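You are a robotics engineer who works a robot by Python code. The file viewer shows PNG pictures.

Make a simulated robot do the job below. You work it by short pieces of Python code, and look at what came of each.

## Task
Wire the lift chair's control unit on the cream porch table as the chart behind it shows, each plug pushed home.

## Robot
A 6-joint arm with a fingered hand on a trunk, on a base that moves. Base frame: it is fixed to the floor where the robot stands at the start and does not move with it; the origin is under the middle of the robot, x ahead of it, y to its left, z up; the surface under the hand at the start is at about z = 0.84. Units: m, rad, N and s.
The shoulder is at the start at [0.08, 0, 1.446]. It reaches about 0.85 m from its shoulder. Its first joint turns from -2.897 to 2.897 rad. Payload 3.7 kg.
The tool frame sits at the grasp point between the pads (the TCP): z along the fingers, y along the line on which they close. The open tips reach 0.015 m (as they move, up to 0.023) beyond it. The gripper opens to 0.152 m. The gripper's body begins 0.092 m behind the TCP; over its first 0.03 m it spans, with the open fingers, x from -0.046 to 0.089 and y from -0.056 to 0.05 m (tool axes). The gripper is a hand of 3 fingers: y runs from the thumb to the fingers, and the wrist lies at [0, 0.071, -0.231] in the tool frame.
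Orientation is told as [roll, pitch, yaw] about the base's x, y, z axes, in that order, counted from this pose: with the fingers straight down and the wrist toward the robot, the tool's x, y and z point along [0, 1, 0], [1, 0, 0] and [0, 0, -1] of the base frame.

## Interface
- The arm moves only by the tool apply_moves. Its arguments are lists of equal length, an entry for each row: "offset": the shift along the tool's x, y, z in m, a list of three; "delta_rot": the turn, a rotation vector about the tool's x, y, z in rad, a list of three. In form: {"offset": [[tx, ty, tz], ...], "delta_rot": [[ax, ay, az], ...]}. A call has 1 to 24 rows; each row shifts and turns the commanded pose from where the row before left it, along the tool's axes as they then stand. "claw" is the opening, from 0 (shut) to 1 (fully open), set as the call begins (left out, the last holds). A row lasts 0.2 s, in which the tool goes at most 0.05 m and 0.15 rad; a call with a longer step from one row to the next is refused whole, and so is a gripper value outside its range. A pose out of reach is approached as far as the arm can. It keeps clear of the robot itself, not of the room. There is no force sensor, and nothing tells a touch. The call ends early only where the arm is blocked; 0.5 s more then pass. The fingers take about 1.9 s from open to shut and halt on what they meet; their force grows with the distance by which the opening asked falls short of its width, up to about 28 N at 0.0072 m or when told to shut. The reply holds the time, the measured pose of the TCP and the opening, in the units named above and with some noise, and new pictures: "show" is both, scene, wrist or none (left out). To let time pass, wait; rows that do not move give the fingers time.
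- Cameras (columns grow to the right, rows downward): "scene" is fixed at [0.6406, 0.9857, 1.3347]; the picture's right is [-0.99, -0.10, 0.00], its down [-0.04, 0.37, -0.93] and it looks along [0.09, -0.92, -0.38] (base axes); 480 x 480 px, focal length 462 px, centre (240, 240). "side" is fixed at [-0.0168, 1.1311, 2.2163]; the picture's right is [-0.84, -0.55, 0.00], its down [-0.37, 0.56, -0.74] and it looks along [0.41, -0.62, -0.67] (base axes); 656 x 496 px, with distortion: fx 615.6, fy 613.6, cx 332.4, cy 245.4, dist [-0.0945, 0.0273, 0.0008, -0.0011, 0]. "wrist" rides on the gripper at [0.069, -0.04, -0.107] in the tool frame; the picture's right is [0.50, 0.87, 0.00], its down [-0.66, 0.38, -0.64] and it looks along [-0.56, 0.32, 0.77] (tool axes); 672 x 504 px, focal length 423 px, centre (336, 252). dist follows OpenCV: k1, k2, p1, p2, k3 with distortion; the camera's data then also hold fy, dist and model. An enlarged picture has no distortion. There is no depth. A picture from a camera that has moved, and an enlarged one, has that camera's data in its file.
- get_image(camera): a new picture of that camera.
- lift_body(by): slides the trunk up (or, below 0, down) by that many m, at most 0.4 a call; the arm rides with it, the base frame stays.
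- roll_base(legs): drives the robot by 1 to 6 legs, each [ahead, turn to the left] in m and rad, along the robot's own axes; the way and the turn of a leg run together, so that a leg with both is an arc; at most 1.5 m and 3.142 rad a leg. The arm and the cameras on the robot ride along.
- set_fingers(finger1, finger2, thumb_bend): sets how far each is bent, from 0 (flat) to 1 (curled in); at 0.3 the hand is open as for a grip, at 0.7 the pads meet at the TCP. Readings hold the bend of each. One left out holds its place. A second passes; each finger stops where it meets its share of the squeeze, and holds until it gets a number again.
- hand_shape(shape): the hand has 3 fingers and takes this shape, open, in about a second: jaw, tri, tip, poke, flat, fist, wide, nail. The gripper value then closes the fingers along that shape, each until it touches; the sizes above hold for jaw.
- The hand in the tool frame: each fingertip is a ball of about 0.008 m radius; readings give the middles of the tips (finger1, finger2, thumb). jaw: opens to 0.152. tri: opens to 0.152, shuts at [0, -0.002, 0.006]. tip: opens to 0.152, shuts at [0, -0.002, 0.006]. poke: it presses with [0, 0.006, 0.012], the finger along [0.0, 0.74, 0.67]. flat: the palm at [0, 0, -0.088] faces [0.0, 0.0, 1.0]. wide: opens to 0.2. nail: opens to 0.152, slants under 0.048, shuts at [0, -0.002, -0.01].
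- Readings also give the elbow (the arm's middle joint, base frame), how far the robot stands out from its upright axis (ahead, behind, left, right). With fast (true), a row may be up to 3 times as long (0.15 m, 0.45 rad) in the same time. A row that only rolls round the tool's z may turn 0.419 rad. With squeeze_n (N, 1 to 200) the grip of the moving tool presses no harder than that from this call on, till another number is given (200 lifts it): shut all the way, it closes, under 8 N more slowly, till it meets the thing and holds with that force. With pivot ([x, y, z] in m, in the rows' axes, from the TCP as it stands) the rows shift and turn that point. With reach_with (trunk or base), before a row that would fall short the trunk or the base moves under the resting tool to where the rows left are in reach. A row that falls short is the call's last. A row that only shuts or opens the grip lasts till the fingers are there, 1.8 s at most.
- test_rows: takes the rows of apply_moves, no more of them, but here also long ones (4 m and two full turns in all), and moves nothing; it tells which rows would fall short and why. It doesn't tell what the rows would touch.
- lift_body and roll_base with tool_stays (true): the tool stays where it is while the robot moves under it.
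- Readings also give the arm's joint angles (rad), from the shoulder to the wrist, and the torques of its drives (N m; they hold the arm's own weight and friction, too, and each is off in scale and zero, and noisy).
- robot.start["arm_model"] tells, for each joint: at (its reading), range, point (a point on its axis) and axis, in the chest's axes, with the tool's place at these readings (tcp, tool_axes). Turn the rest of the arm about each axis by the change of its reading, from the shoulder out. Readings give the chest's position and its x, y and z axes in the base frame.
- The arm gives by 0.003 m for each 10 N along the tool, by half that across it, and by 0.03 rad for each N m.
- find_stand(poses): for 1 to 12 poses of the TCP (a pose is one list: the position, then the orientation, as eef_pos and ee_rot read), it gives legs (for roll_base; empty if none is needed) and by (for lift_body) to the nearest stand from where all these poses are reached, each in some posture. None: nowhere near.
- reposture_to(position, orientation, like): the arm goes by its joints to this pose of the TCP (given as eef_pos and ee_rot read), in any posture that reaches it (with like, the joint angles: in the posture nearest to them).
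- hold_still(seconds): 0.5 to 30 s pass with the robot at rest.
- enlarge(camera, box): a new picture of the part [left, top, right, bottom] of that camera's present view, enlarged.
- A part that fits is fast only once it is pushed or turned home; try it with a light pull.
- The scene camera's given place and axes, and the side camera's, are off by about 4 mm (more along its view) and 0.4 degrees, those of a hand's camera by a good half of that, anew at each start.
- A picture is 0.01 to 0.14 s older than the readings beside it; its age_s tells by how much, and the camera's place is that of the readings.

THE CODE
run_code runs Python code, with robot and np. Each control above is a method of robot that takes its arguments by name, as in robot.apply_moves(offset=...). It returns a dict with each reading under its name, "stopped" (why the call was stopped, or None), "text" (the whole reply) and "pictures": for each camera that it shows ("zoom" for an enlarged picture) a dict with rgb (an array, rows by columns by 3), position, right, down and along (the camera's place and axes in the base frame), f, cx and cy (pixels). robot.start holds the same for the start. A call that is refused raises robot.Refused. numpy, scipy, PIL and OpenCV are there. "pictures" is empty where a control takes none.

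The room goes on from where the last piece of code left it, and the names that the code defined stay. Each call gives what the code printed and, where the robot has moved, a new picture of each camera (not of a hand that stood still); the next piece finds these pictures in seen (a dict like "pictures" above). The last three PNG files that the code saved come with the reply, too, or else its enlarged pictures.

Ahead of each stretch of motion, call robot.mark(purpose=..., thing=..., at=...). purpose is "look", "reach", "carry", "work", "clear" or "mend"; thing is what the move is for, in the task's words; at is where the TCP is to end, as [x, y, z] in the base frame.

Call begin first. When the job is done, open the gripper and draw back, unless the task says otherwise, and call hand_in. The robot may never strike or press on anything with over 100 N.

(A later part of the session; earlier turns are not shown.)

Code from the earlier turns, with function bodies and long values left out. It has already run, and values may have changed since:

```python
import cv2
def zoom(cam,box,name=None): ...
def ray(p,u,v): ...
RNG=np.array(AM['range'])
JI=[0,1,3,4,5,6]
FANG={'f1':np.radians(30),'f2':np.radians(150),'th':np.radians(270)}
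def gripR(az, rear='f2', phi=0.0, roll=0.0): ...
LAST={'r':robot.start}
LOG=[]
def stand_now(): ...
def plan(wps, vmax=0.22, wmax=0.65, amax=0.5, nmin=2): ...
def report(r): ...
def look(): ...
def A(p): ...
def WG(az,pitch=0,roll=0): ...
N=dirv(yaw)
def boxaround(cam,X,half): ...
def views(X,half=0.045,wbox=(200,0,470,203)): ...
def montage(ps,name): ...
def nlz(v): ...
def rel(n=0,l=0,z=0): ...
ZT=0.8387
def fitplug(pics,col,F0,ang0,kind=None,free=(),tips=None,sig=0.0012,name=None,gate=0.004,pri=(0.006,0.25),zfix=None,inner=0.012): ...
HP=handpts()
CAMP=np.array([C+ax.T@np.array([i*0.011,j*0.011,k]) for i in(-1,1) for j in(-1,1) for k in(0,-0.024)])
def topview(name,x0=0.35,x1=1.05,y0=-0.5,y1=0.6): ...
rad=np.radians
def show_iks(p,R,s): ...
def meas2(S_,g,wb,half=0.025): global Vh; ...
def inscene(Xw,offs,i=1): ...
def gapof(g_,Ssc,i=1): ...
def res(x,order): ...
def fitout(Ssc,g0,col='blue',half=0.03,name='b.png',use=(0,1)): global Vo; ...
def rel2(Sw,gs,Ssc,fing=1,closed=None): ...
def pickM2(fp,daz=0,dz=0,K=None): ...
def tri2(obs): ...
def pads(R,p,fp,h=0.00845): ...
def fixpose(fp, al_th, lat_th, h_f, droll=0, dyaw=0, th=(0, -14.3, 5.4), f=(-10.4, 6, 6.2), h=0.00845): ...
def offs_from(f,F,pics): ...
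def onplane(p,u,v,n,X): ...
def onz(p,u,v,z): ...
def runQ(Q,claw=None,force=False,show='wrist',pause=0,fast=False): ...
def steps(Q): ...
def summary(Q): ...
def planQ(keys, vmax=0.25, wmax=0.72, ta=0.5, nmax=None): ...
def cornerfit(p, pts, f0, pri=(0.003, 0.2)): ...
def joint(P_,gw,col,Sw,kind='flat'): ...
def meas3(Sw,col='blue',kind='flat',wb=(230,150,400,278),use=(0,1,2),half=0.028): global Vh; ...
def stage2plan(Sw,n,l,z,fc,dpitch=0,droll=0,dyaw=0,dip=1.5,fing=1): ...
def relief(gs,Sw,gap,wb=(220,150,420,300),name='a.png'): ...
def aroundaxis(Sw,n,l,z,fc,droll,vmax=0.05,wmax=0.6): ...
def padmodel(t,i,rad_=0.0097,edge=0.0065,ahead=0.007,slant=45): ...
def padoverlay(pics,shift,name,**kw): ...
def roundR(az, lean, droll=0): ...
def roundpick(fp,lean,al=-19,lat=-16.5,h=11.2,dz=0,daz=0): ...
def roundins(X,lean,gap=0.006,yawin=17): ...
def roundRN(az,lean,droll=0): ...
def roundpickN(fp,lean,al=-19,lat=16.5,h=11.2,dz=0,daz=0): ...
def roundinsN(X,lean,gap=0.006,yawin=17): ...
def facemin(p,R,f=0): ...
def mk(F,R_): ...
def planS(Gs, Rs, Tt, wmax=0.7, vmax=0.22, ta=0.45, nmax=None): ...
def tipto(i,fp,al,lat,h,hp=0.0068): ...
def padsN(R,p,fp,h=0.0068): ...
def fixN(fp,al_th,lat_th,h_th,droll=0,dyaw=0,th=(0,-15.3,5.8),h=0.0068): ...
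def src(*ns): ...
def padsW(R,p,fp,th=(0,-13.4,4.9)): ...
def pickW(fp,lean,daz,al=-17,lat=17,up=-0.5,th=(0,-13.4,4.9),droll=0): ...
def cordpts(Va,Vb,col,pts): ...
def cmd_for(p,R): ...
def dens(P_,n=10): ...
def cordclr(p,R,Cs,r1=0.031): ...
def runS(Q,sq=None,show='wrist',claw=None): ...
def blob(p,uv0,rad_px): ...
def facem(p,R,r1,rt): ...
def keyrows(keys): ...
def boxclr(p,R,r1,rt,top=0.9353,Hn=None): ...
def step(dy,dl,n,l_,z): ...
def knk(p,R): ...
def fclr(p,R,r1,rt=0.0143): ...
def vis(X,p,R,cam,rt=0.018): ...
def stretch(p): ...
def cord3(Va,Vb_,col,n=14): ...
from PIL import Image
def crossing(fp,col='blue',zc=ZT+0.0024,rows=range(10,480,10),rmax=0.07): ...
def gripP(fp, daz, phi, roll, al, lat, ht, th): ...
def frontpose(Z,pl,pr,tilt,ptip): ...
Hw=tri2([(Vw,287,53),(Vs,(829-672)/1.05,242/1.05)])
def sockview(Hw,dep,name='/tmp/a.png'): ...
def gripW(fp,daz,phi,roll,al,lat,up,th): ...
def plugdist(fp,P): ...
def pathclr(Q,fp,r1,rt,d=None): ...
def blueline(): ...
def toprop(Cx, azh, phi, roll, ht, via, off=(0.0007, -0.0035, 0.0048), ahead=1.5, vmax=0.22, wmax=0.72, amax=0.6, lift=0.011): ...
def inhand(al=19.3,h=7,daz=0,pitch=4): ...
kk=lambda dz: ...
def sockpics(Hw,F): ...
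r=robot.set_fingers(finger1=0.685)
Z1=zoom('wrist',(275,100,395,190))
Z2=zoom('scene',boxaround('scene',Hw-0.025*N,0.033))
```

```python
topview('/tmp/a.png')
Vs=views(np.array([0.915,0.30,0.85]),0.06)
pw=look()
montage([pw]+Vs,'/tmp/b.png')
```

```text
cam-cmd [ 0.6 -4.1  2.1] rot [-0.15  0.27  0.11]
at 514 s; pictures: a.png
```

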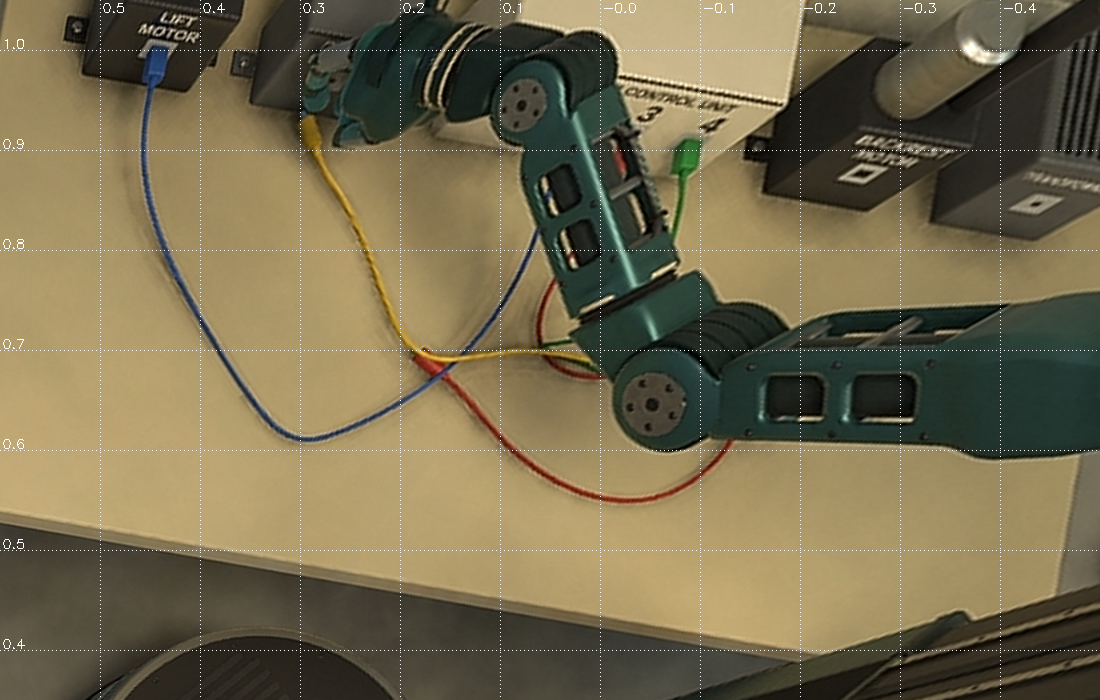

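View /tmp/b.png

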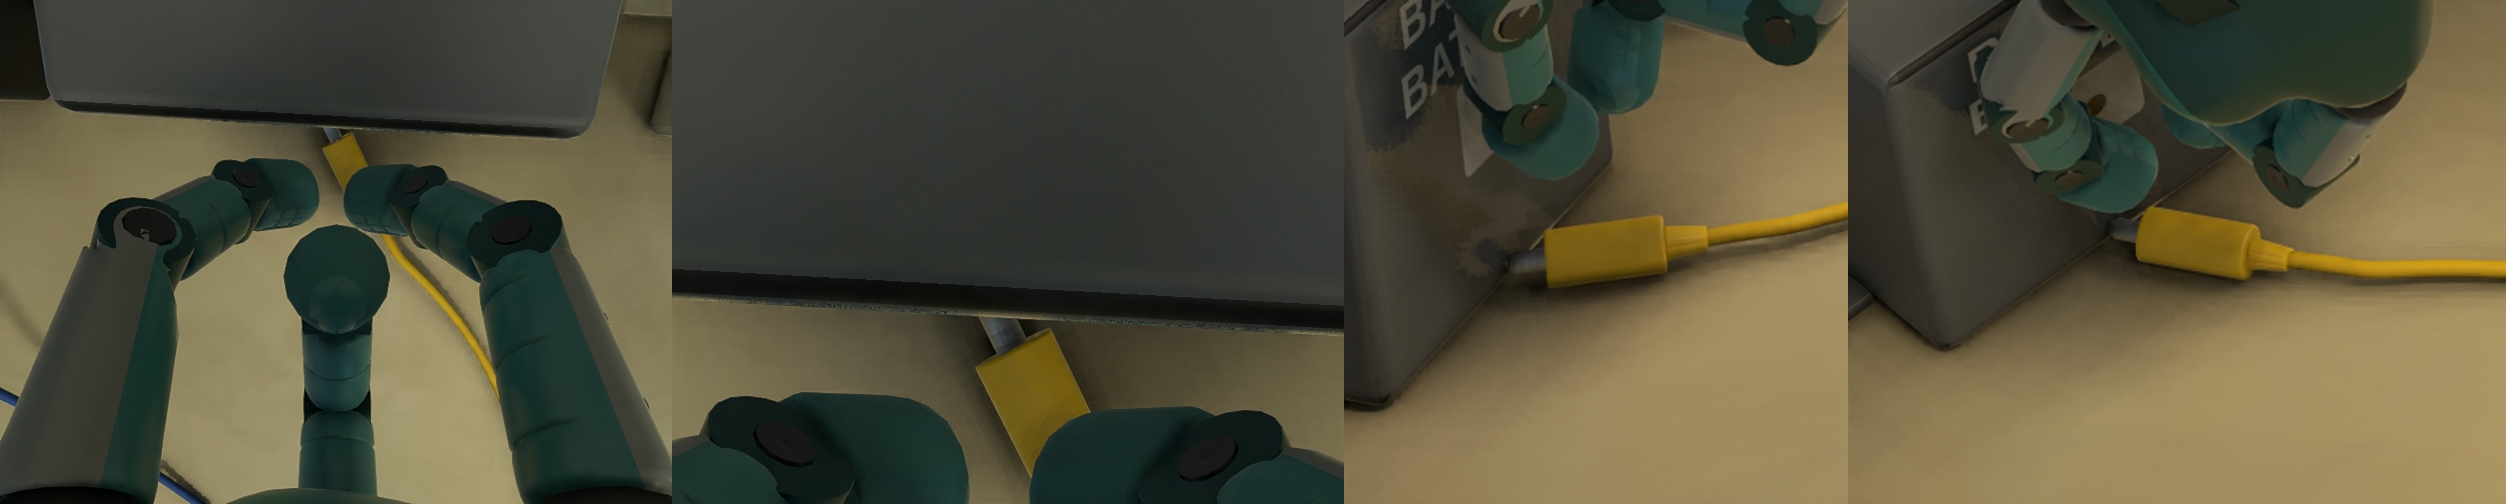

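```python
WF=np.c_[[0,1.,0],[1.,0,0],[0,0,-1.]]; MIDF=np.array([0,0.0085,0.006])
def RF(az,phi,roll=0): return WG(rad(az),rad(phi),rad(roll))@WF.T
print(np.abs(RF(20,25)-gripR(rad(20),'th',rad(25))).max())
st=stand_now(); print(st)
T_={'pickB':((0.91,0.297,0.851),15,20),'prop':((0.742,0.402,0.851),0,15),'prop2':((0.742,0.402,0.851),62,15),'bb':((0.917,0.301,0.889),-10,22),'s1':((0.888,0.133,0.889),-10,22),'bm':((0.827,-0.2125,0.889),-10,25),'tr':((0.798,-0.380,0.889),-10,22),
 'A':((0.668,-0.05,0.851),-100,15),'g2':((0.623,-0.14,0.851),-100,15),'red':((0.68,0.166,0.851),45,15)}
for k,(X,az,ph) in T_.items():
    R=RF(az,ph); p=np.array(X)-R@MIDF
    for dz in (0,-0.1):
        print(k,dz,show_iks(p,R,(st[0],st[1],st[2],st[3]+dz)))
print((HP*1000).round(0)[::1].tolist()); print(CAMP)
```

```text
2.220446049250313e-16
(0.3482, 0.0, 0.675, 1.3977)
pickB 0 []
pickB -0.1 []
prop 0 [([-0.14, 0.6, 0.95, 0.33, -1.85, 0.86], 0.16)]
prop -0.1 []
prop2 0 [([-0.14, 0.6, 0.95, -0.12, -1.97, -0.29], 0.04)]
prop2 -0.1 []
bb 0 [([0.18, 0.9, 0.48, 0.19, -1.64, 0.66], 0.37)]
bb -0.1 []
s1 0 []
s1 -0.1 []
bm 0 []
bm -0.1 []
tr 0 []
tr -0.1 [([1.55, 0.91, 0.85, -0.22, -2.0, -0.76], 0.01)]
A 0 [([1.04, -0.06, 1.92, 0.46, -1.91, 1.52], 0.1)]
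A -0.1 []
g2 0 []
g2 -0.1 []
red 0 []
red -0.1 []
[[47.0, 0.0, -92.0], [47.0, 0.0, -120.0], [-10.0, -39.0, -43.0], [10.0, -39.0, -43.0], [-10.0, -38.0, -43.0], [10.0, -38.0, -43.0], [45.0, 13.0, -92.0], [45.0, 13.0, -120.0], [-10.0, -40.0, -40.0], [10.0, -40.0, -40.0], [-10.0, -38.0, -40.0], [10.0, -38.0, -40.0], [41.0, 25.0, -92.0], [41.0, 25.0, -120.0], [-10.0, -41.0, -37.0], [10.0, -41.0, -37.0], [-10.0, -39.0, -38.0], [10.0, -39.0, -38.0], [33.0, 35.0, -92.0], [33.0, 35.0, -120.0], [-10.0, -42.0, -35.0], [10.0, -42.0, -35.0], [-10.0, -41.0, -36.0], [10.0, -41.0, -36.0], [24.0, 43.0, -92.0], [24.0, 43.0, -120.0], [-10.0, -45.0, -34.0], [10.0, -45.0, -34.0], [-10.0, -43.0, -34.0], [10.0, -43.0, -34.0], [12.0, 48.0, -92.0], [12.0, 48.0, -120.0], [-10.0, -47.0, -33.0], [10.0, -47.0, -33.0], [-10.0, -46.0, -33.0], [10.0, -46.0, -33.0], [0.0, 50.0, -92.0], [0.0, 50.0, -120.0], [-10.0, -50.0, -32.0], [10.0, -50.0, -32.0], [-10.0, -48.0, -33.0], [10.0, -48.0, -33.0], [-12.0, 48.0, -92.0], [-12.0, 48.0, -120.0], [-10.0, -53.0, -33.0], [10.0, -53.0, -33.0], [-10.0, -51.0, -33.0], [10.0, -51.0, -33.0], [-23.0, 43.0, -92.0], [-23.0, 43.0, -120.0], [-10.0, -55.0, -34.0], [10.0, -55.0, -34.0], [-10.0, -54.0, -34.0], [10.0, -54.0, -34.0], [-33.0, 35.0, -92.0], [-33.0, 35.0, -120.0], [-10.0, -57.0, -35.0], [10.0, -57.0, -35.0], [-10.0, -56.0, -36.0], [10.0, -56.0, -36.0], [-41.0, 25.0, -92.0], [-41.0, 25.0, -120.0], [-10.0, -59.0, -37.0], [10.0, -59.0, -37.0], [-10.0, -58.0, -38.0], [10.0, -58.0, -38.0], [-45.0, 13.0, -92.0], [-45.0, 13.0, -120.0], [-10.0, -60.0, -40.0], [10.0, -60.0, -40.0], [-10.0, -59.0, -40.0], [10.0, -59.0, -40.0], [-47.0, 0.0, -92.0], [-47.0, 0.0, -120.0], [-10.0, -60.0, -43.0], [10.0, -60.0, -43.0], [-10.0, -59.0, -43.0], [10.0, -59.0, -43.0], [-45.0, -13.0,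 -92.0], [-45.0, -13.0, -120.0], [-10.0, -60.0, -45.0], [10.0, -60.0, -45.0], [-10.0, -59.0, -46.0], [10.0, -59.0, -46.0], [-41.0, -25.0, -92.0], [-41.0, -25.0, -120.0], [-10.0, -59.0, -48.0], [10.0, -59.0, -48.0], [-10.0, -58.0, -48.0], [10.0, -58.0, -48.0], [-33.0, -35.0, -92.0], [-33.0, -35.0, -120.0], [-10.0, -57.0, -50.0], [10.0, -57.0, -50.0], [-10.0, -56.0, -50.0], [10.0, -56.0, -50.0], [-24.0, -43.0, -92.0], [-24.0, -43.0, -120.0], [-10.0, -55.0, -52.0], [10.0, -55.0, -52.0], [-10.0, -54.0, -52.0], [10.0, -54.0, -52.0], [-12.0, -48.0, -92.0], [-12.0, -48.0, -120.0], [-10.0, -53.0, -53.0], [10.0, -53.0, -53.0], [-10.0, -51.0, -53.0], [10.0, -51.0, -53.0], [-0.0, -50.0, -92.0], [-0.0, -50.0, -120.0], [-10.0, -50.0, -53.0], [10.0, -50.0, -53.0], [-10.0, -48.0, -54.0], [10.0, -48.0, -54.0], [12.0, -48.0, -92.0], [12.0, -48.0, -120.0], [-10.0, -47.0, -53.0], [10.0, -47.0, -53.0], [-10.0, -46.0, -53.0], [10.0, -46.0, -53.0], [23.0, -43.0, -92.0], [23.0, -43.0, -120.0], [-10.0, -45.0, -52.0], [10.0, -45.0, -52.0], [-10.0, -43.0, -52.0], [10.0, -43.0, -52.0], [33.0, -35.0, -92.0], [33.0, -35.0, -120.0], [-10.0, -42.0, -50.0], [10.0, -42.0, -50.0], [-10.0, -41.0, -50.0], [10.0, -41.0, -50.0], [41.0, -25.0, -92.0], [41.0, -25.0, -120.0], [-10.0, -41.0, -48.0], [10.0, -41.0, -48.0], [-10.0, -39.0, -48.0], [10.0, -39.0, -48.0], [45.0, -13.0, -92.0], [45.0, -13.0, -120.0], [-10.0, -40.0, -45.0], [10.0, -40.0, -45.0], [-10.0, -38.0, -46.0], [10.0, -38.0, -46.0]]
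[[ 0.0708 -0.0537 -0.0999]
 [ 0.0841 -0.0614 -0.1183]
 [ 0.0562 -0.0453 -0.1141]
 [ 0.0696 -0.053  -0.1325]
 [ 0.0818 -0.0347 -0.0999]
 [ 0.0951 -0.0424 -0.1183]
 [ 0.0672 -0.0263 -0.1141]
 [ 0.0806 -0.034  -0.1325]]
at 514 s; pictures: none, as the robot has not moved
```

```python
WGG=np.c_[[0,-1.,0],[-1.,0,0],[0,0,-1.]]
def RG(az,phi,roll=0): return WG(rad(az),rad(phi),rad(roll))@WGG.T
print(np.linalg.det(WGG),RNG[JI].round(2).tolist())
for k,(X,az,ph) in T_.items():
    for ph in (25,40):
        R=RG(az,ph); p=np.array(X)-R@MIDF
        print(k,ph,show_iks(p,R,st))
Z1=zoom('wrist',(200,140,340,245)); Z2=zoom('wrist',(330,140,470,245)); Z3=zoom('wrist',(266,215,406,320))
Image.fromarray(np.hstack([stretch(Z1),stretch(Z2),stretch(Z3)])).save('/tmp/a.png')
Xt=LAST['p']
Z4=zoom('scene',boxaround('scene',Xt,0.03)); Z5=zoom('side',boxaround('side',Xt,0.035))
Image.fromarray(np.hstack([cv2.resize(stretch(Z),(Z['rgb'].shape[1]*800//Z['rgb'].shape[0],800),interpolation=cv2.INTER_CUBIC) for Z in (Z4,Z5)])).save('/tmp/b.png')
```

```text
1.0 [[-2.86, 2.86], [-1.15, 2.16], [0.03, 2.57], [-2.86, 2.86], [-2.01, 0.96], [-3.0, 3.0]]
pickB 25 [([0.14, 0.34, 1.19, -0.57, -0.47, -2.5], 0.5), ([0.14, 0.34, 1.19, 2.57, 0.47, 0.64], 0.29)]
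pickB 40 [([0.11, 0.23, 1.16, -1.56, -0.3, -1.53], 1.13), ([0.11, 0.23, 1.16, 1.58, 0.3, 1.61], 0.66)]
prop 25 [([-0.43, 0.29, 1.25, -1.1, -1.14, -1.75], 0.86)]
prop 40 [([-0.54, 0.28, 1.1, -1.46, -1.19, -1.42], 0.82)]
prop2 25 [([-0.02, 0.11, 1.51, -2.5, 0.61, -0.72], 0.35), ([-0.02, 0.11, 1.51, 0.64, -0.61, 2.42], 0.58)]
prop2 40 [([0.04, 0.01, 1.44, -1.74, 0.44, -1.47], 0.52), ([0.04, 0.01, 1.44, 1.4, -0.44, 1.67], 1.12)]
bb 25 [([0.01, 0.47, 1.1, -1.01, -0.93, -1.94], 1.06), ([0.01, 0.47, 1.11, 2.13, 0.93, 1.2], 0.03)]
bb 40 [([-0.07, 0.4, 1.04, -1.45, -0.91, -1.55], 1.01), ([-0.07, 0.4, 1.04, 1.7, 0.91, 1.59], 0.05)]
s1 25 [([0.35, 0.13, 1.63, -0.66, -0.79, -2.41], 0.59), ([0.35, 0.13, 1.63, 2.48, 0.79, 0.73], 0.17)]
s1 40 [([0.28, 0.02, 1.58, -1.21, -0.61, -1.89], 0.98), ([0.28, 0.02, 1.58, 1.93, 0.61, 1.25], 0.35)]
bm 25 [([1.41, 0.16, 1.59, -2.43, 0.82, -0.79], 0.14), ([1.41, 0.16, 1.59, 0.72, -0.82, 2.35], 0.65)]
bm 40 [([1.48, 0.06, 1.54, -1.89, 0.66, -1.3], 0.3), ([1.48, 0.06, 1.54, 1.25, -0.66, 1.84], 1.03)]
tr 25 [([1.72, 0.54, 0.99, -2.09, 0.93, -1.27], 0.03), ([1.72, 0.54, 0.99, 1.05, -0.93, 1.87], 0.95)]
tr 40 [([1.8, 0.47, 0.92, -1.66, 0.93, -1.66], 0.03), ([1.8, 0.47, 0.92, 1.48, -0.93, 1.48], 0.89)]
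A 25 [([0.49, -0.03, 1.67, -1.13, -1.93, -1.48], 0.08)]
A 40 []
g2 25 [([0.82, -0.16, 1.81, -1.14, -1.62, -1.63], 0.38)]
g2 40 [([0.65, -0.13, 1.59, -1.37, -1.75, -1.43], 0.26)]
red 25 [([0.64, -0.41, 1.99, -2.18, 0.85, -1.13], 0.11), ([0.64, -0.41, 1.99, 0.96, -0.85, 2.01], 0.57)]
red 40 [([0.87, -0.46, 1.84, 1.49, -0.96, 1.46], 0.69)]
at 514 s; pictures: b.png
```

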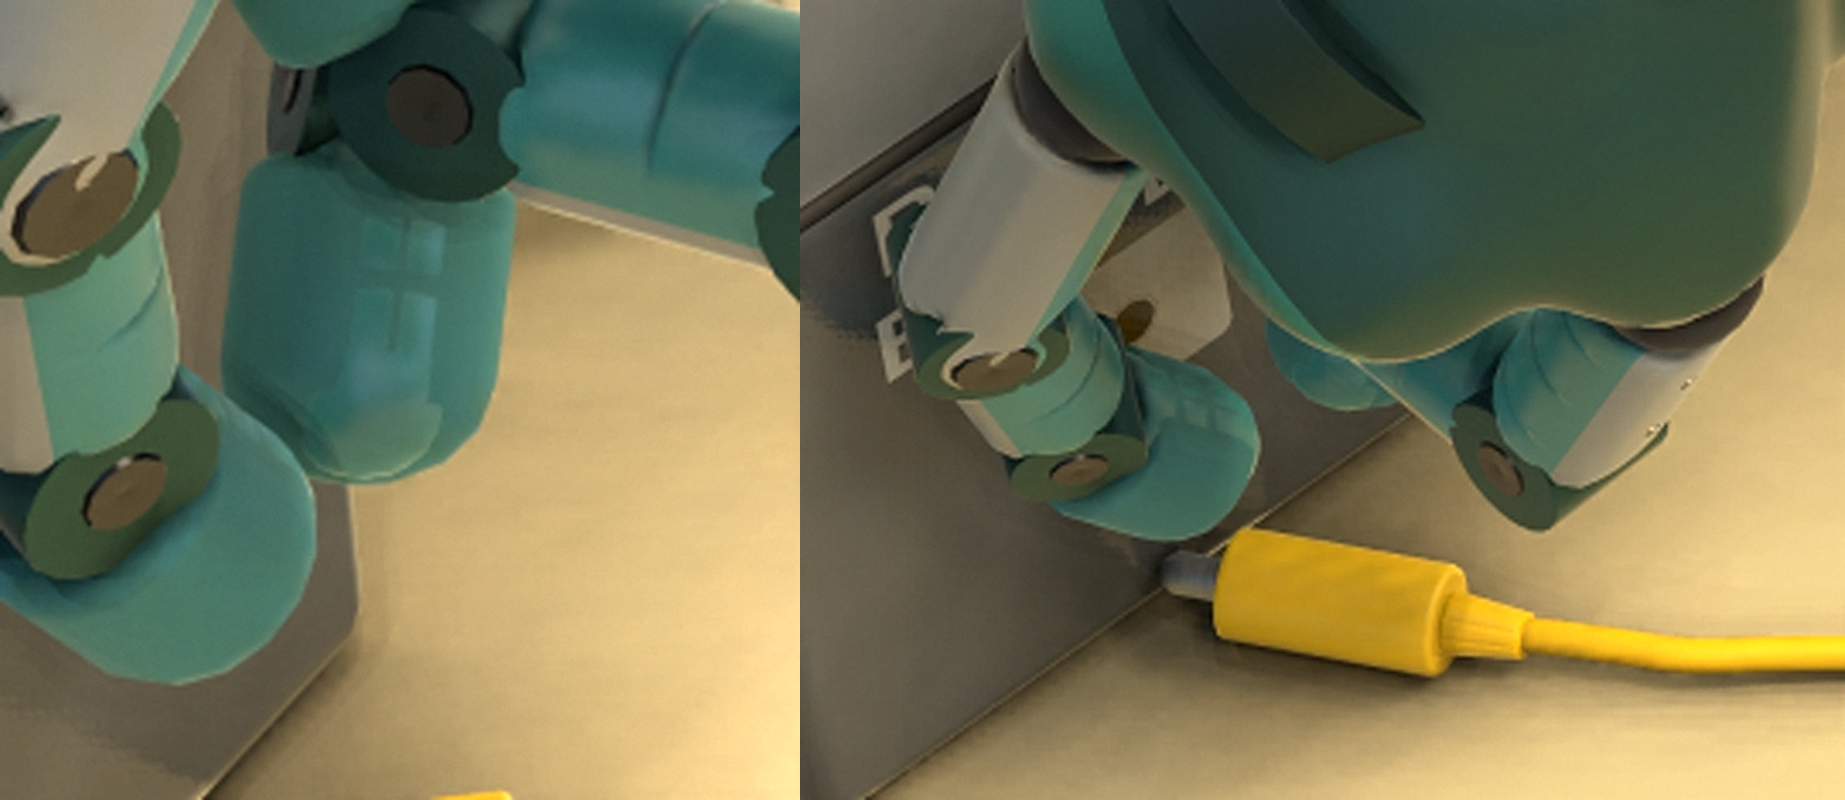

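View /tmp/a.png

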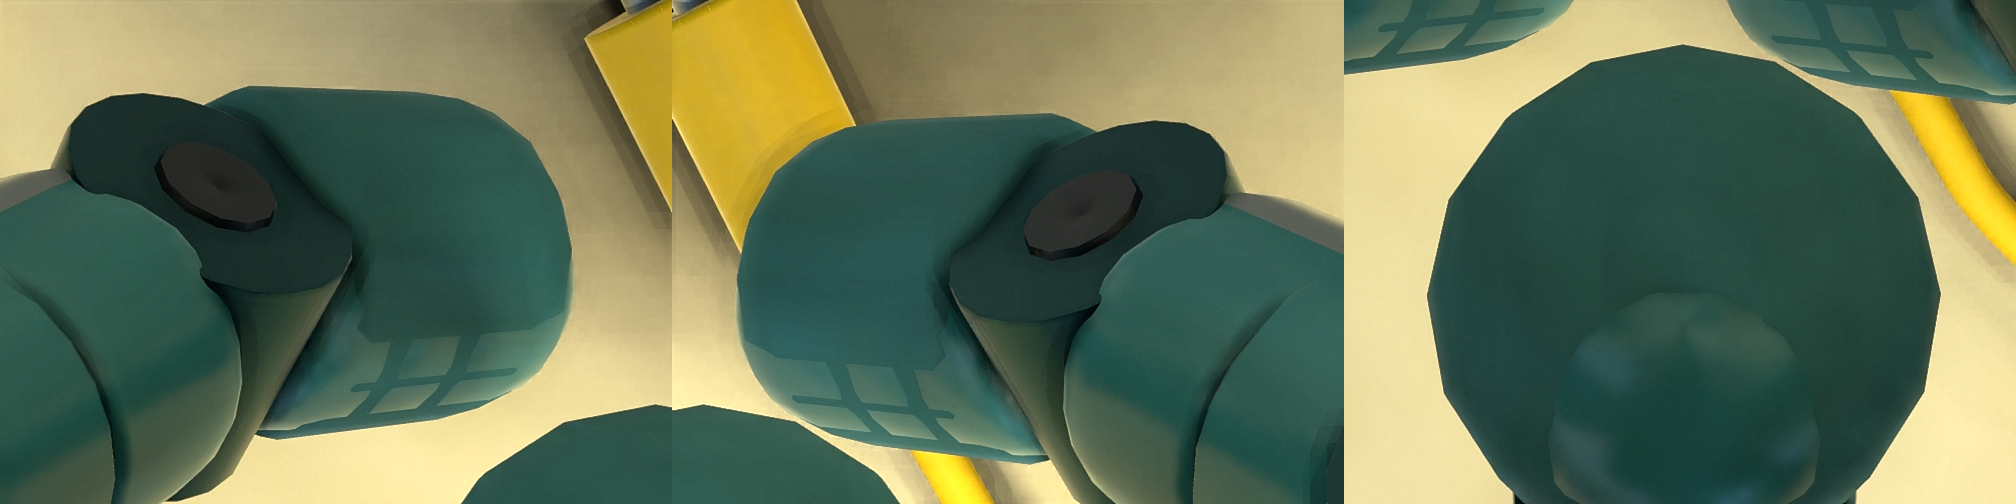

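```python
prev=None
for i,l_ in enumerate(LOG):
    T=np.array(l_['fingertips'])*1000; rr=[T[0][0]*0.866+T[0][1]*0.5,-T[1][0]*0.866+T[1][1]*0.5,-T[2][1]]; lat=[-T[0][0]*0.5+T[0][1]*0.866,-T[1][0]*0.5-T[1][1]*0.866,T[2][0]]
    cur=(tuple(l_['bend']),tuple(np.round(np.array(rr)/1.5)))
    if cur!=prev: print(i,l_['t'],l_.get('shape'),l_['bend'],'r',np.round(rr,1),'lat',np.round(lat,1),'z',T[:,2].round(1))
    prev=cur
```

```text
lat [-0.6  0.5 -0.4] z [  3.5 -46.5   4.9]
230 348.9 fingers [0.63, 1.0, 0.68] r [ 19.7 -21.1  13.4] lat [-1.1  0.5 -0.4] z [  6.2 -46.5   4.9]
231 349.9 fingers [0.59, 1.0, 0.68] r [ 28.6 -21.1  13.4] lat [ 0.3  0.5 -0.4] z [  6.7 -46.5   4.9]
235 354.3 fingers [0.69, 1.0, 0.35] r [ 10.6 -21.1  17.1] lat [0.1 0.5 0.4] z [  7.  -46.5   6.9]
237 363.7 fingers [0.7, 1.0, 0.67] r [  7.8 -21.1  16.8] lat [0.  0.5 0. ] z [  5.6 -46.5   6.4]
238 364.6 fingers [0.61, 1.0, 0.35] r [ 26.4 -21.1  16.8] lat [-0.6  0.5  0. ] z [  6.2 -46.5   6.4]
239 366.0 fingers [0.6, 1.0, 0.35] r [ 27.4 -21.1  16.8] lat [0.1 0.5 0. ] z [  5.8 -46.5   6.4]
241 367.7 fingers [0.64, 1.0, 0.36] r [ 17.8 -21.1  16.8] lat [-0.5  0.5  0. ] z [  8.7 -46.5   6.4]
242 368.7 fingers [0.66, 1.0, 0.35] r [ 15.1 -21.1  16.8] lat [-0.5  0.5  0. ] z [  6.8 -46.5   6.4]
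243 371.1 fingers [0.68, 1.0, 0.35] r [ 12.4 -21.1  16.8] lat [-0.2  0.5  0. ] z [  6.3 -46.5   6.4]
245 374.5 fingers [0.63, 1.0, 0.35] r [ 22.7 -21.1  16.8] lat [0.2 0.5 0. ] z [  6.9 -46.5   6.4]
246 375.8 fingers [0.6, 1.0, 0.35] r [ 26.  -21.1  16.8] lat [0.1 0.5 0. ] z [  6.1 -46.5   6.4]
247 376.3 fingers [0.6, 1.0, 0.36] r [ 26.  -21.1  17. ] lat [0.1 0.5 0.2] z [  6.1 -46.5   5.3]
248 377.6 fingers [0.71, 1.0, 0.35] r [  5.5 -21.1  21. ] lat [0.1 0.5 0.1] z [  4.  -46.5   7.8]
249 379.9 fingers [0.75, 1.0, 0.35] r [ -1.7 -21.1  24.9] lat [-0.7  0.5 -1. ] z [  1.4 -46.5   8.3]
250 381.5 fingers [0.76, 1.0, 0.34] r [ -4.2 -21.1  26.6] lat [0.5 0.5 0.3] z [ -1.  -46.5   9. ]
251 383.6 fingers [0.77, 1.0, 0.34] r [ -6.3 -21.1  26.6] lat [0.1 0.5 0.3] z [ -3.7 -46.5   9.3]
252 384.6 fingers [0.79, 1.0, 0.34] r [-10.2 -21.1  26.4] lat [0.2 0.5 0.2] z [ -5.  -46.5   8.8]
253 385.7 fingers [0.72, 1.0, 0.35] r [  2.2 -21.1  16.7] lat [0.2 0.5 0.2] z [  2.5 -46.5   5.9]
254 388.0 jaw [0.68, 0.68, 0.64] r [12.6 11.9 17.8] lat [-0.7  0.4  0.3] z [5.  5.8 5.8]
255 389.6 jaw [0.66, 0.66, 0.66] r [16.4 16.4 16.5] lat [ 0.1 -0.4 -1. ] z [6.  4.7 6.2]
256 390.9 fingers [0.61, 0.91, 0.66] r [ 25.8 -21.3  15.7] lat [ 0.1  0.3 -0.2] z [  6.3 -28.2   5.8]
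257 392.0 fingers [0.61, 1.0, 0.67] r [ 25.8 -21.2  16. ] lat [0.1 0.2 0.6] z [  6.3 -45.8   5.5]
258 392.9 fingers [0.61, 1.0, 0.67] r [ 24.5 -21.2  16. ] lat [-0.6  0.2  0.6] z [  6.4 -45.8   5.5]
259 393.9 fingers [0.66, 1.0, 0.67] r [ 14.7 -21.2  16. ] lat [-0.4  0.2  0.6] z [  8.1 -45.8   5.5]
260 395.3 fingers [0.66, 1.0, 0.35] r [ 13.5 -21.2  17.4] lat [0.6 0.2 0. ] z [  8.7 -45.8   6.5]
261 396.1 fingers [0.6, 1.0, 0.35] r [ 27.9 -21.2  17.4] lat [-0.5  0.2  0. ] z [  6.6 -45.8   6.5]
262 397.9 fingers [0.6, 1.0, 0.35] r [ 27.9 -21.2  16. ] lat [-0.5  0.2 -0.1] z [  6.6 -45.8   5.8]
265 400.7 fingers [0.69, 1.0, 0.35] r [ 10.7 -21.2  18.3] lat [0.1 0.2 0.1] z [  5.3 -45.8   6.7]
266 402.3 fingers [0.73, 1.0, 0.67] r [  0.8 -21.2  16.1] lat [0.2 0.2 0.6] z [  3.2 -45.8   5.6]
268 404.9 fingers [0.6, 1.0, 0.67] r [ 26.3 -21.2  16.1] lat [0.  0.2 0.6] z [  6.5 -45.8   5.6]
269 406.0 fingers [0.6, 1.0, 0.67] r [ 28.5 -21.2  15.9] lat [-0.1  0.2  0.2] z [  5.7 -45.8   4.7]
270 407.2 fingers [0.68, 1.0, 0.35] r [  9.8 -21.2  18.3] lat [0.2 0.2 0.4] z [  7.3 -45.8   7.7]
273 412.1 fingers [0.71, 1.0, 0.68] r [  4.2 -21.2  13.4] lat [-0.2  0.2  0.1] z [  5.4 -45.8   5. ]
275 415.0 fingers [0.61, 1.0, 0.68] r [ 24.5 -21.2  13.4] lat [-0.2  0.2  0.1] z [  6.7 -45.8   5. ]
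276 416.1 fingers [0.61, 1.0, 0.68] r [ 25.6 -21.2  13. ] lat [ 0.2  0.2 -0.1] z [  6.2 -45.8   4.3]
277 417.3 fingers [0.66, 1.0, 0.67] r [ 14.6 -21.2  13.9] lat [-1.4  0.2  0.5] z [  7.4 -45.8   4.6]
278 418.2 fingers [0.66, 1.0, 0.68] r [ 13.4 -21.2  13.9] lat [-0.4  0.2  0.5] z [  7.8 -45.8   4.6]
281 422.1 fingers [0.63, 1.0, 0.67] r [ 21.7 -21.2  13.9] lat [0.2 0.2 0.5] z [  6.7 -45.8   4.6]
283 424.2 fingers [0.67, 1.0, 0.67] r [ 13.7 -21.2  17.3] lat [-0.2  0.2  0.4] z [  7.9 -45.8   6.1]
284 425.2 fingers [0.66, 1.0, 0.67] r [ 13.7 -21.2  17.3] lat [-0.2  0.2  0.4] z [  7.9 -45.8   6.1]
285 426.9 fingers [0.65, 1.0, 0.35] r [ 16.2 -21.2  17.3] lat [-0.2  0.2  0.3] z [  8.5 -45.8   7.2]
286 427.6 fingers [0.64, 1.0, 0.35] r [ 17.6 -21.2  17.4] lat [-0.3  0.2  0.5] z [  9.5 -45.8   6.3]
287 428.7 fingers [0.67, 1.0, 0.35] r [ 11.3 -21.2  19.2] lat [ 0.1  0.2 -0.1] z [  7.5 -45.8   6.8]
288 429.6 fingers [0.67, 1.0, 0.35] r [ 11.1 -21.2  19.2] lat [ 0.5  0.2 -0.1] z [  7.4 -45.8   6.8]
289 432.5 fingers [0.67, 1.0, 0.35] r [ 12.7 -21.2  17.8] lat [0.4 0.2 0. ] z [  7.3 -45.8   7.4]
291 434.0 fingers [0.74, 1.0, 0.35] r [  0.  -21.2  24.3] lat [0.2 0.2 0.4] z [  1.3 -45.8   8.4]
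292 437.9 fingers [0.78, 1.0, 0.35] r [ -6.4 -21.2  24.7] lat [-0.6  0.2 -0.2] z [ -3.3 -45.8   8.5]
294 440.2 fingers [0.7, 1.0, 0.34] r [  5.6 -21.2  24.7] lat [-0.   0.2 -0.2] z [  6.7 -45.8   8.5]
296 446.2 jaw [0.7, 0.7, 0.66] r [10.6 10.4 14.2] lat [-0.  -0.1 -0.3] z [4.6 4.6 4.6]
297 447.5 fingers [0.62, 0.91, 0.67] r [ 23.  -22.   15.2] lat [ 0.6  0.2 -0.4] z [  6.4 -27.4   6.1]
298 449.2 fingers [0.62, 1.0, 0.35] r [ 23.  -21.3  15.5] lat [0.6 1.  0.6] z [  6.4 -47.4   6.2]
300 451.2 fingers [0.71, 1.0, 0.34] r [  7.1 -21.3  21.5] lat [ 0.4  1.  -0.1] z [  4.5 -47.4   8.2]
301 452.5 fingers [0.68, 1.0, 0.35] r [ 12.2 -21.3  16. ] lat [ 0.2  1.  -0.2] z [  5.4 -47.4   6.1]
302 453.3 fingers [0.62, 1.0, 0.35] r [ 22.7 -21.3  16. ] lat [ 0.7  1.  -0.2] z [  5.8 -47.4   6.1]
305 456.0 fingers [0.66, 1.0, 0.35] r [ 15.1 -21.3  16.9] lat [ 0.   1.  -0.2] z [  8.4 -47.4   7.6]
306 457.2 fingers [0.68, 1.0, 0.35] r [ 12.7 -21.3  19.3] lat [-0.4  1.   0.7] z [  6.2 -47.4   6.5]
308 461.2 fingers [0.68, 1.0, 0.35] r [ 11.6 -21.3  16. ] lat [-0.   1.   0.3] z [  6.  -47.4   6.1]
309 462.1 fingers [0.63, 1.0, 0.35] r [ 21.2 -21.3  16. ] lat [-0.1  1.   0.3] z [  6.6 -47.4   6.1]
310 463.6 fingers [0.63, 1.0, 0.68] r [ 21.9 -21.3  14.2] lat [ 0.2  1.  -0.1] z [  6.1 -47.4   6. ]
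311 464.8 fingers [0.65, 1.0, 0.35] r [ 17.  -21.3  16. ] lat [-0.5  1.   0.2] z [  6.8 -47.4   5.9]
312 465.9 fingers [0.66, 1.0, 0.35] r [ 15.2 -21.3  17.8] lat [0.1 1.  0.5] z [  7.4 -47.4   6.9]
313 468.2 fingers [0.67, 1.0, 0.35] r [ 14.2 -21.3  17.8] lat [0.1 1.  0.5] z [  5.9 -47.4   6.9]
314 470.1 fingers [0.67, 1.0, 0.35] r [ 14.6 -21.3  17.8] lat [-0.3  1.   0.5] z [  6.4 -47.4   6.9]
315 473.8 fingers [0.67, 1.0, 0.35] r [ 13.8 -21.3  17.8] lat [0.8 1.  0.5] z [  5.6 -47.4   6.9]
317 479.3 fingers [0.67, 1.0, 0.35] r [ 13.8 -21.3  16.4] lat [ 0.8  1.  -0.5] z [  5.6 -47.4   7. ]
318 480.7 fingers [0.63, 1.0, 0.35] r [ 22.1 -21.3  16.2] lat [ 0.6  1.  -0.7] z [  6.  -47.4   5.9]
319 483.3 fingers [0.62, 1.0, 0.35] r [ 22.8 -21.3  16.2] lat [-0.8  1.  -0.7] z [  6.1 -47.4   5.9]
323 487.0 fingers [0.71, 1.0, 0.35] r [  7.2 -21.3  16.2] lat [ 0.6  1.  -0.7] z [  4.4 -47.4   5.9]
324 488.3 fingers [0.63, 1.0, 0.35] r [ 20.5 -21.3  16.2] lat [-0.5  1.  -0.7] z [  5.5 -47.4   5.9]
325 490.5 fingers [0.63, 1.0, 0.35] r [ 21.9 -21.3  16.2] lat [-0.1  1.  -0.7] z [  6.5 -47.4   5.9]
326 491.8 fingers [0.65, 1.0, 0.35] r [ 18.  -21.3  16.2] lat [-0.1  1.  -0.7] z [  6.9 -47.4   5.9]
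327 494.3 fingers [0.66, 1.0, 0.35] r [ 15.6 -21.3  16.2] lat [-0.9  1.  -0.7] z [  7.1 -47.4   5.9]
328 495.4 fingers [0.63, 1.0, 0.35] r [ 20.7 -21.3  16.2] lat [-0.2  1.  -0.7] z [  6.6 -47.4   5.9]
332 500.8 fingers [0.67, 1.0, 0.35] r [ 13.2 -21.3  17.5] lat [0.8 1.  0.1] z [  5.8 -47.4   6.2]
333 504.1 fingers [0.68, 1.0, 0.35] r [ 13.4 -21.3  17.6] lat [-0.8  1.   0.1] z [  6.2 -47.4   6.6]
334 506.5 fingers [0.68, 1.0, 0.35] r [ 11.9 -21.3  17.6] lat [0.5 1.  0.1] z [  6.5 -47.4   6.6]
335 509.6 fingers [0.67, 1.0, 0.35] r [ 11.9 -21.3  17.6] lat [-0.4  1.   0.1] z [  7.9 -47.4   6.6]
336 511.7 fingers [0.68, 1.0, 0.35] r [ 11.9 -21.3  17.6] lat [-0.4  1.   0.1] z [  7.9 -47.4   6.6]
337 513.0 fingers [0.69, 1.0, 0.35] r [ 11.3 -21.3  16.6] lat [ 0.8  1.  -0.3] z [  5.9 -47.4   5.6]
338 513.9 fingers [0.68, 1.0, 0.35] r [ 12.  -21.3  16.6] lat [ 0.7  1.  -0.3] z [  5.7 -47.4   5.6]
at 514 s; pictures: none, as the robot has not moved
```

```python
prev=None;out=[]
for i,l_ in enumerate(LOG[:230]):
    T=np.array(l_['fingertips'])*1000; rr=[T[0][0]*0.866+T[0][1]*0.5,-T[1][0]*0.866+T[1][1]*0.5,-T[2][1]]
    cur=tuple(np.round(np.array(rr)/2.5))
    if prev is None or np.abs(np.array(rr)-prev).max()>2.5: out.append('%d %.0f %s %s r%s z%s'%(i,l_['t'],l_.get('shape')[:3],l_['bend'],np.round(rr).astype(int).tolist(),T[:,2].round().astype(int).tolist())); prev=np.array(rr)
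print('\n'.join(out))
```

```text
0 3 jaw [0.6, 0.6, 0.6] r[28, 27, 28] z[6, 6, 6]
1 4 fin [0.6, 0.89, 0.6] r[28, -20, 28] z[6, -26, 6]
3 8 fin [0.62, 0.95, 0.63] r[25, -20, 15] z[6, -38, 0]
4 8 fin [0.62, 0.95, 0.57] r[25, -20, 28] z[6, -38, 2]
6 11 fin [0.62, 0.95, 0.61] r[25, -20, 21] z[6, -38, 1]
8 13 fin [0.62, 0.95, 0.6] r[23, -20, 18] z[5, -38, -3]
9 14 fin [0.64, 0.95, 0.68] r[16, -20, 12] z[11, -38, 3]
13 22 fin [0.7, 0.95, 0.69] r[6, -20, 9] z[8, -38, 3]
15 24 fin [0.62, 0.95, 0.58] r[23, -20, 26] z[7, -38, 1]
18 28 fin [0.66, 0.95, 0.84] r[18, -21, -13] z[4, -39, -11]
19 30 fin [0.72, 0.96, 0.81] r[6, -21, -11] z[0, -39, -11]
20 31 fin [0.61, 0.95, 0.61] r[26, -21, 20] z[6, -39, 0]
21 33 fin [0.61, 0.95, 0.58] r[26, -21, 25] z[6, -39, 0]
22 34 fin [0.64, 0.95, 0.79] r[17, -21, -8] z[10, -38, -9]
23 36 fin [0.7, 0.95, 0.7] r[9, -20, 6] z[7, -38, 2]
24 36 fin [0.6, 0.95, 0.65] r[28, -20, 14] z[6, -38, 0]
28 43 fin [0.67, 0.95, 0.62] r[13, -20, 15] z[7, -38, -3]
29 44 fin [0.59, 0.95, 0.66] r[28, -20, 7] z[7, -38, -4]
30 45 fin [0.59, 0.95, 0.64] r[29, -20, 16] z[6, -38, 0]
31 48 jaw [0.66, 0.65, 0.65] r[17, 17, 17] z[7, 6, 6]
32 49 fin [0.6, 0.89, 0.66] r[27, -20, 17] z[6, -25, 6]
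36 54 fin [0.71, 0.95, 0.35] r[8, -21, 20] z[5, -38, 6]
43 62 fin [0.75, 0.95, 0.67] r[-3, -21, 16] z[0, -38, 5]
44 63 fin [0.61, 0.95, 0.59] r[26, -21, 24] z[6, -38, 0]
47 67 fin [0.69, 0.95, 0.68] r[10, -21, 8] z[6, -38, -1]
48 68 fin [0.69, 0.95, 0.69] r[10, -21, 5] z[6, -38, -2]
49 69 fin [0.69, 0.95, 0.68] r[10, -21, 1] z[6, -38, -5]
51 72 fin [0.63, 0.95, 0.61] r[22, -21, 21] z[5, -38, 0]
53 74 fin [0.7, 0.95, 0.65] r[9, -21, 12] z[6, -38, -2]
54 75 fin [0.69, 0.95, 0.67] r[11, -21, 8] z[5, -38, -1]
56 77 fin [0.7, 0.95, 0.65] r[8, -21, 10] z[7, -38, -4]
57 78 jaw [0.65, 0.65, 0.65] r[17, 17, 18] z[6, 6, 7]
58 80 fin [0.6, 0.9, 0.65] r[27, -21, 17] z[6, -26, 6]
63 88 fin [0.55, 0.95, 0.35] r[37, -21, 17] z[8, -37, 6]
64 89 fin [0.6, 0.95, 0.35] r[28, -21, 17] z[7, -37, 6]
65 90 fin [0.6, 0.72, 0.66] r[28, 9, 17] z[7, -2, 6]
66 91 fin [0.6, 0.66, 0.65] r[28, 15, 17] z[7, 5, 6]
67 92 fin [0.6, 0.65, 0.65] r[28, 18, 17] z[7, 7, 6]
69 94 fin [0.6, 0.62, 0.65] r[28, 22, 17] z[7, 8, 6]
70 95 fin [0.6, 0.89, 0.66] r[28, -20, 16] z[7, -26, 6]
73 99 fin [0.7, 0.95, 0.35] r[8, -21, 22] z[5, -38, 9]
77 107 fin [0.75, 0.95, 0.67] r[-1, -21, 16] z[0, -38, 6]
79 111 fin [0.62, 0.95, 0.67] r[23, -21, 16] z[6, -38, 6]
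82 114 fin [0.71, 0.95, 0.67] r[8, -21, 16] z[5, -38, 6]
84 117 fin [0.6, 0.95, 0.67] r[27, -21, 16] z[6, -38, 6]
87 121 fin [0.65, 0.95, 0.67] r[15, -21, 17] z[11, -38, 6]
88 122 fin [0.65, 0.95, 0.67] r[13, -21, 17] z[12, -38, 6]
90 124 fin [0.6, 0.95, 0.35] r[26, -21, 17] z[10, -38, 6]
93 127 fin [0.67, 0.95, 0.35] r[10, -21, 20] z[9, -38, 7]
100 137 fin [0.67, 0.95, 0.35] r[16, -21, 20] z[2, -38, 7]
101 138 fin [0.63, 0.95, 0.35] r[22, -21, 20] z[7, -38, 7]
103 140 fin [0.72, 0.95, 0.35] r[3, -21, 20] z[2, -38, 7]
108 146 fin [0.6, 0.95, 0.35] r[27, -21, 19] z[6, -38, 7]
115 158 fin [0.6, 0.95, 0.58] r[27, -21, 26] z[6, -38, 2]
117 162 fin [0.61, 0.96, 0.76] r[22, -21, -6] z[11, -39, -11]
118 163 fin [0.59, 0.95, 0.57] r[29, -21, 27] z[7, -38, -1]
120 165 jaw [0.64, 0.66, 0.36] r[19, 17, 64] z[6, 6, 6]
121 166 fin [0.61, 0.92, 0.37] r[26, -22, 70] z[6, -30, 6]
122 171 jaw [0.66, 0.66, 0.65] r[18, 16, 17] z[6, 6, 5]
123 172 fin [0.61, 0.92, 0.65] r[25, -22, 17] z[6, -30, 5]
126 176 fin [0.74, 1.0, 0.34] r[0, -23, 26] z[1, -47, 9]
127 178 fin [0.73, 1.0, 0.35] r[2, -23, 18] z[1, -47, 7]
128 179 fin [0.6, 1.0, 0.35] r[28, -23, 18] z[6, -47, 7]
130 188 jaw [0.66, 0.65, 0.65] r[15, 17, 18] z[5, 6, 7]
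131 189 fin [0.9, 0.6, 0.65] r[-22, 28, 18] z[-26, 6, 7]
134 195 fin [1.0, 0.71, 0.35] r[-22, 6, 24] z[-48, 4, 8]
135 196 fin [1.0, 0.73, 0.34] r[-22, 2, 26] z[-48, 2, 9]
136 201 fin [1.0, 0.81, 0.36] r[-22, -14, 26] z[-48, -9, 9]
137 204 fin [1.0, 0.82, 0.37] r[-22, -14, 23] z[-48, -10, 10]
138 205 fin [1.0, 0.62, 0.34] r[-22, 23, 23] z[-48, 8, 10]
140 209 jaw [0.67, 0.66, 0.67] r[15, 15, 15] z[5, 6, 6]
141 211 fin [0.91, 0.58, 0.67] r[-22, 31, 15] z[-28, 6, 6]
143 213 fin [1.0, 0.68, 0.34] r[-22, 11, 20] z[-48, 7, 8]
146 219 fin [1.0, 0.7, 0.34] r[-22, 8, 21] z[-48, 7, 9]
151 223 fin [1.0, 0.67, 0.34] r[-22, 13, 20] z[-48, 7, 8]
152 224 fin [1.0, 0.66, 0.34] r[-22, 16, 20] z[-48, 7, 8]
153 225 fin [1.0, 0.63, 0.34] r[-22, 22, 20] z[-48, 6, 8]
156 229 fin [1.0, 0.72, 0.33] r[-22, 3, 25] z[-48, 5, 9]
157 230 fin [1.0, 0.74, 0.33] r[-22, 0, 26] z[-48, 3, 10]
159 234 fin [1.0, 0.68, 0.33] r[-22, 12, 26] z[-48, 6, 10]
163 242 jaw [0.72, 0.72, 0.66] r[7, 7, 9] z[2, 2, 2]
164 243 fin [0.92, 0.58, 0.66] r[-23, 31, 16] z[-31, 6, 6]
166 245 fin [1.0, 0.69, 0.35] r[-22, 11, 20] z[-47, 6, 8]
170 254 fin [1.0, 0.73, 0.68] r[-22, 4, 13] z[-47, 4, 5]
172 258 fin [1.0, 0.59, 0.68] r[-22, 29, 13] z[-47, 6, 5]
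175 262 fin [1.0, 0.67, 0.35] r[-22, 14, 17] z[-47, 8, 8]
179 270 fin [1.0, 0.68, 0.35] r[-22, 11, 18] z[-47, 6, 8]
183 273 fin [1.0, 0.67, 0.34] r[-22, 14, 20] z[-47, 7, 8]
185 275 fin [1.0, 0.65, 0.34] r[-22, 17, 19] z[-47, 6, 8]
186 276 fin [1.0, 0.72, 0.34] r[-22, 4, 19] z[-47, 3, 8]
190 281 fin [1.0, 0.62, 0.34] r[-22, 24, 19] z[-47, 6, 8]
193 291 jaw [0.66, 0.66, 0.66] r[15, 15, 16] z[6, 6, 6]
194 292 fin [0.91, 0.58, 0.66] r[-22, 31, 15] z[-28, 6, 6]
197 295 fin [1.0, 0.69, 0.35] r[-23, 10, 20] z[-47, 6, 8]
199 302 fin [1.0, 0.71, 0.34] r[-23, 7, 20] z[-47, 5, 8]
201 305 fin [1.0, 0.72, 0.34] r[-23, 6, 23] z[-47, 5, 9]
203 307 fin [1.0, 0.65, 0.34] r[-23, 15, 23] z[-47, 8, 9]
204 308 fin [1.0, 0.65, 0.34] r[-23, 18, 23] z[-47, 6, 9]
205 309 fin [1.0, 0.73, 0.34] r[-23, 4, 23] z[-47, 2, 9]
207 312 fin [1.0, 0.75, 0.34] r[-23, -1, 24] z[-47, 1, 8]
210 315 fin [1.0, 0.71, 0.34] r[-23, 7, 22] z[-47, 5, 9]
211 316 fin [1.0, 0.62, 0.34] r[-23, 23, 22] z[-47, 7, 9]
213 324 jaw [0.66, 0.66, 0.66] r[16, 15, 15] z[5, 6, 6]
214 325 fin [0.6, 0.9, 0.67] r[27, -22, 15] z[6, -26, 6]
219 332 fin [0.68, 1.0, 0.35] r[10, -21, 18] z[6, -46, 7]
221 337 fin [0.72, 1.0, 0.68] r[3, -21, 13] z[4, -46, 5]
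223 340 fin [0.59, 1.0, 0.68] r[30, -21, 13] z[6, -46, 5]
227 345 fin [0.73, 1.0, 0.68] r[2, -21, 13] z[2, -46, 5]
228 347 fin [0.72, 1.0, 0.68] r[4, -21, 13] z[4, -46, 5]
at 514 s; pictures: none, as the robot has not moved
```

```python
def toolhit(Z,u,v,th,lat):
    o,d=ray(A(Z),u,v); o=LAST['R'].T@(o-LAST['p']); d=LAST['R'].T@d; e=np.array([np.cos(th),np.sin(th),0]); n_=np.array([-np.sin(th),np.cos(th),0])
    s_=np.sign(o@n_)*lat; t=(s_-o@n_)/(d@n_); X=o+t*d; return (np.array([X@e,X[2]])*1000).round(1)
s4=Z4['rgb'].shape[0]/800; s5=Z5['rgb'].shape[0]/800
print('f2 distal joint',toolhit(Z4,430*s4,107*s4,rad(150),0.0095),' f2 knuckle',toolhit(Z5,(1497-800)*s5,470*s5,rad(150),0.0105))
print('th distal',toolhit(Z4,125*s4,490*s4,rad(-90),0.0095),toolhit(Z5,(1080-800)*s5,468*s5,rad(-90),0.0095),'th knuckle',toolhit(Z4,75*s4,205*s4,rad(-90),0.0105),toolhit(Z5,(993-800)*s5,370*s5,rad(-90),0.0105))
pw=look()
fB=fitplug([zoom('wrist',(280,100,413,200)),zoom('scene',boxaround('scene',np.array([0.915,0.30,0.846]),0.035)),zoom('side',boxaround('side',np.array([0.915,0.30,0.846]),0.04))],'yellow',np.array([0.927,0.304,ZT+0.0068]),(rad(23),0,0),zfix=ZT+0.0068,name='/tmp/a.png')
print(nlz(fB['tip']-Hw),nlz(fB['F']-Hw))
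```

```text
f2 distal joint [ -1.9 -33.4]  f2 knuckle [ 32.9 -42.7]
th distal [33.1 -8.3] [32.6 -9.6] th knuckle [ 47.4 -39.9] [ 47.1 -40.6]
cam-cmd [ 0.6 -4.1  2.1] rot [-0.15  0.27  0.11]
fit F [0.9259 0.2976 0.8456] az,pitch,roll [20.   0.2  0. ] offs [[-0.0, -0.0], [2.1, 0.1], [1.3, 1.2]] {} n [131, 133, 155] ok True
[ -1.3433   0.9034 -43.9338] [ -9.4857  -3.7935 -43.9731]
at 514 s; pictures: a.png
```

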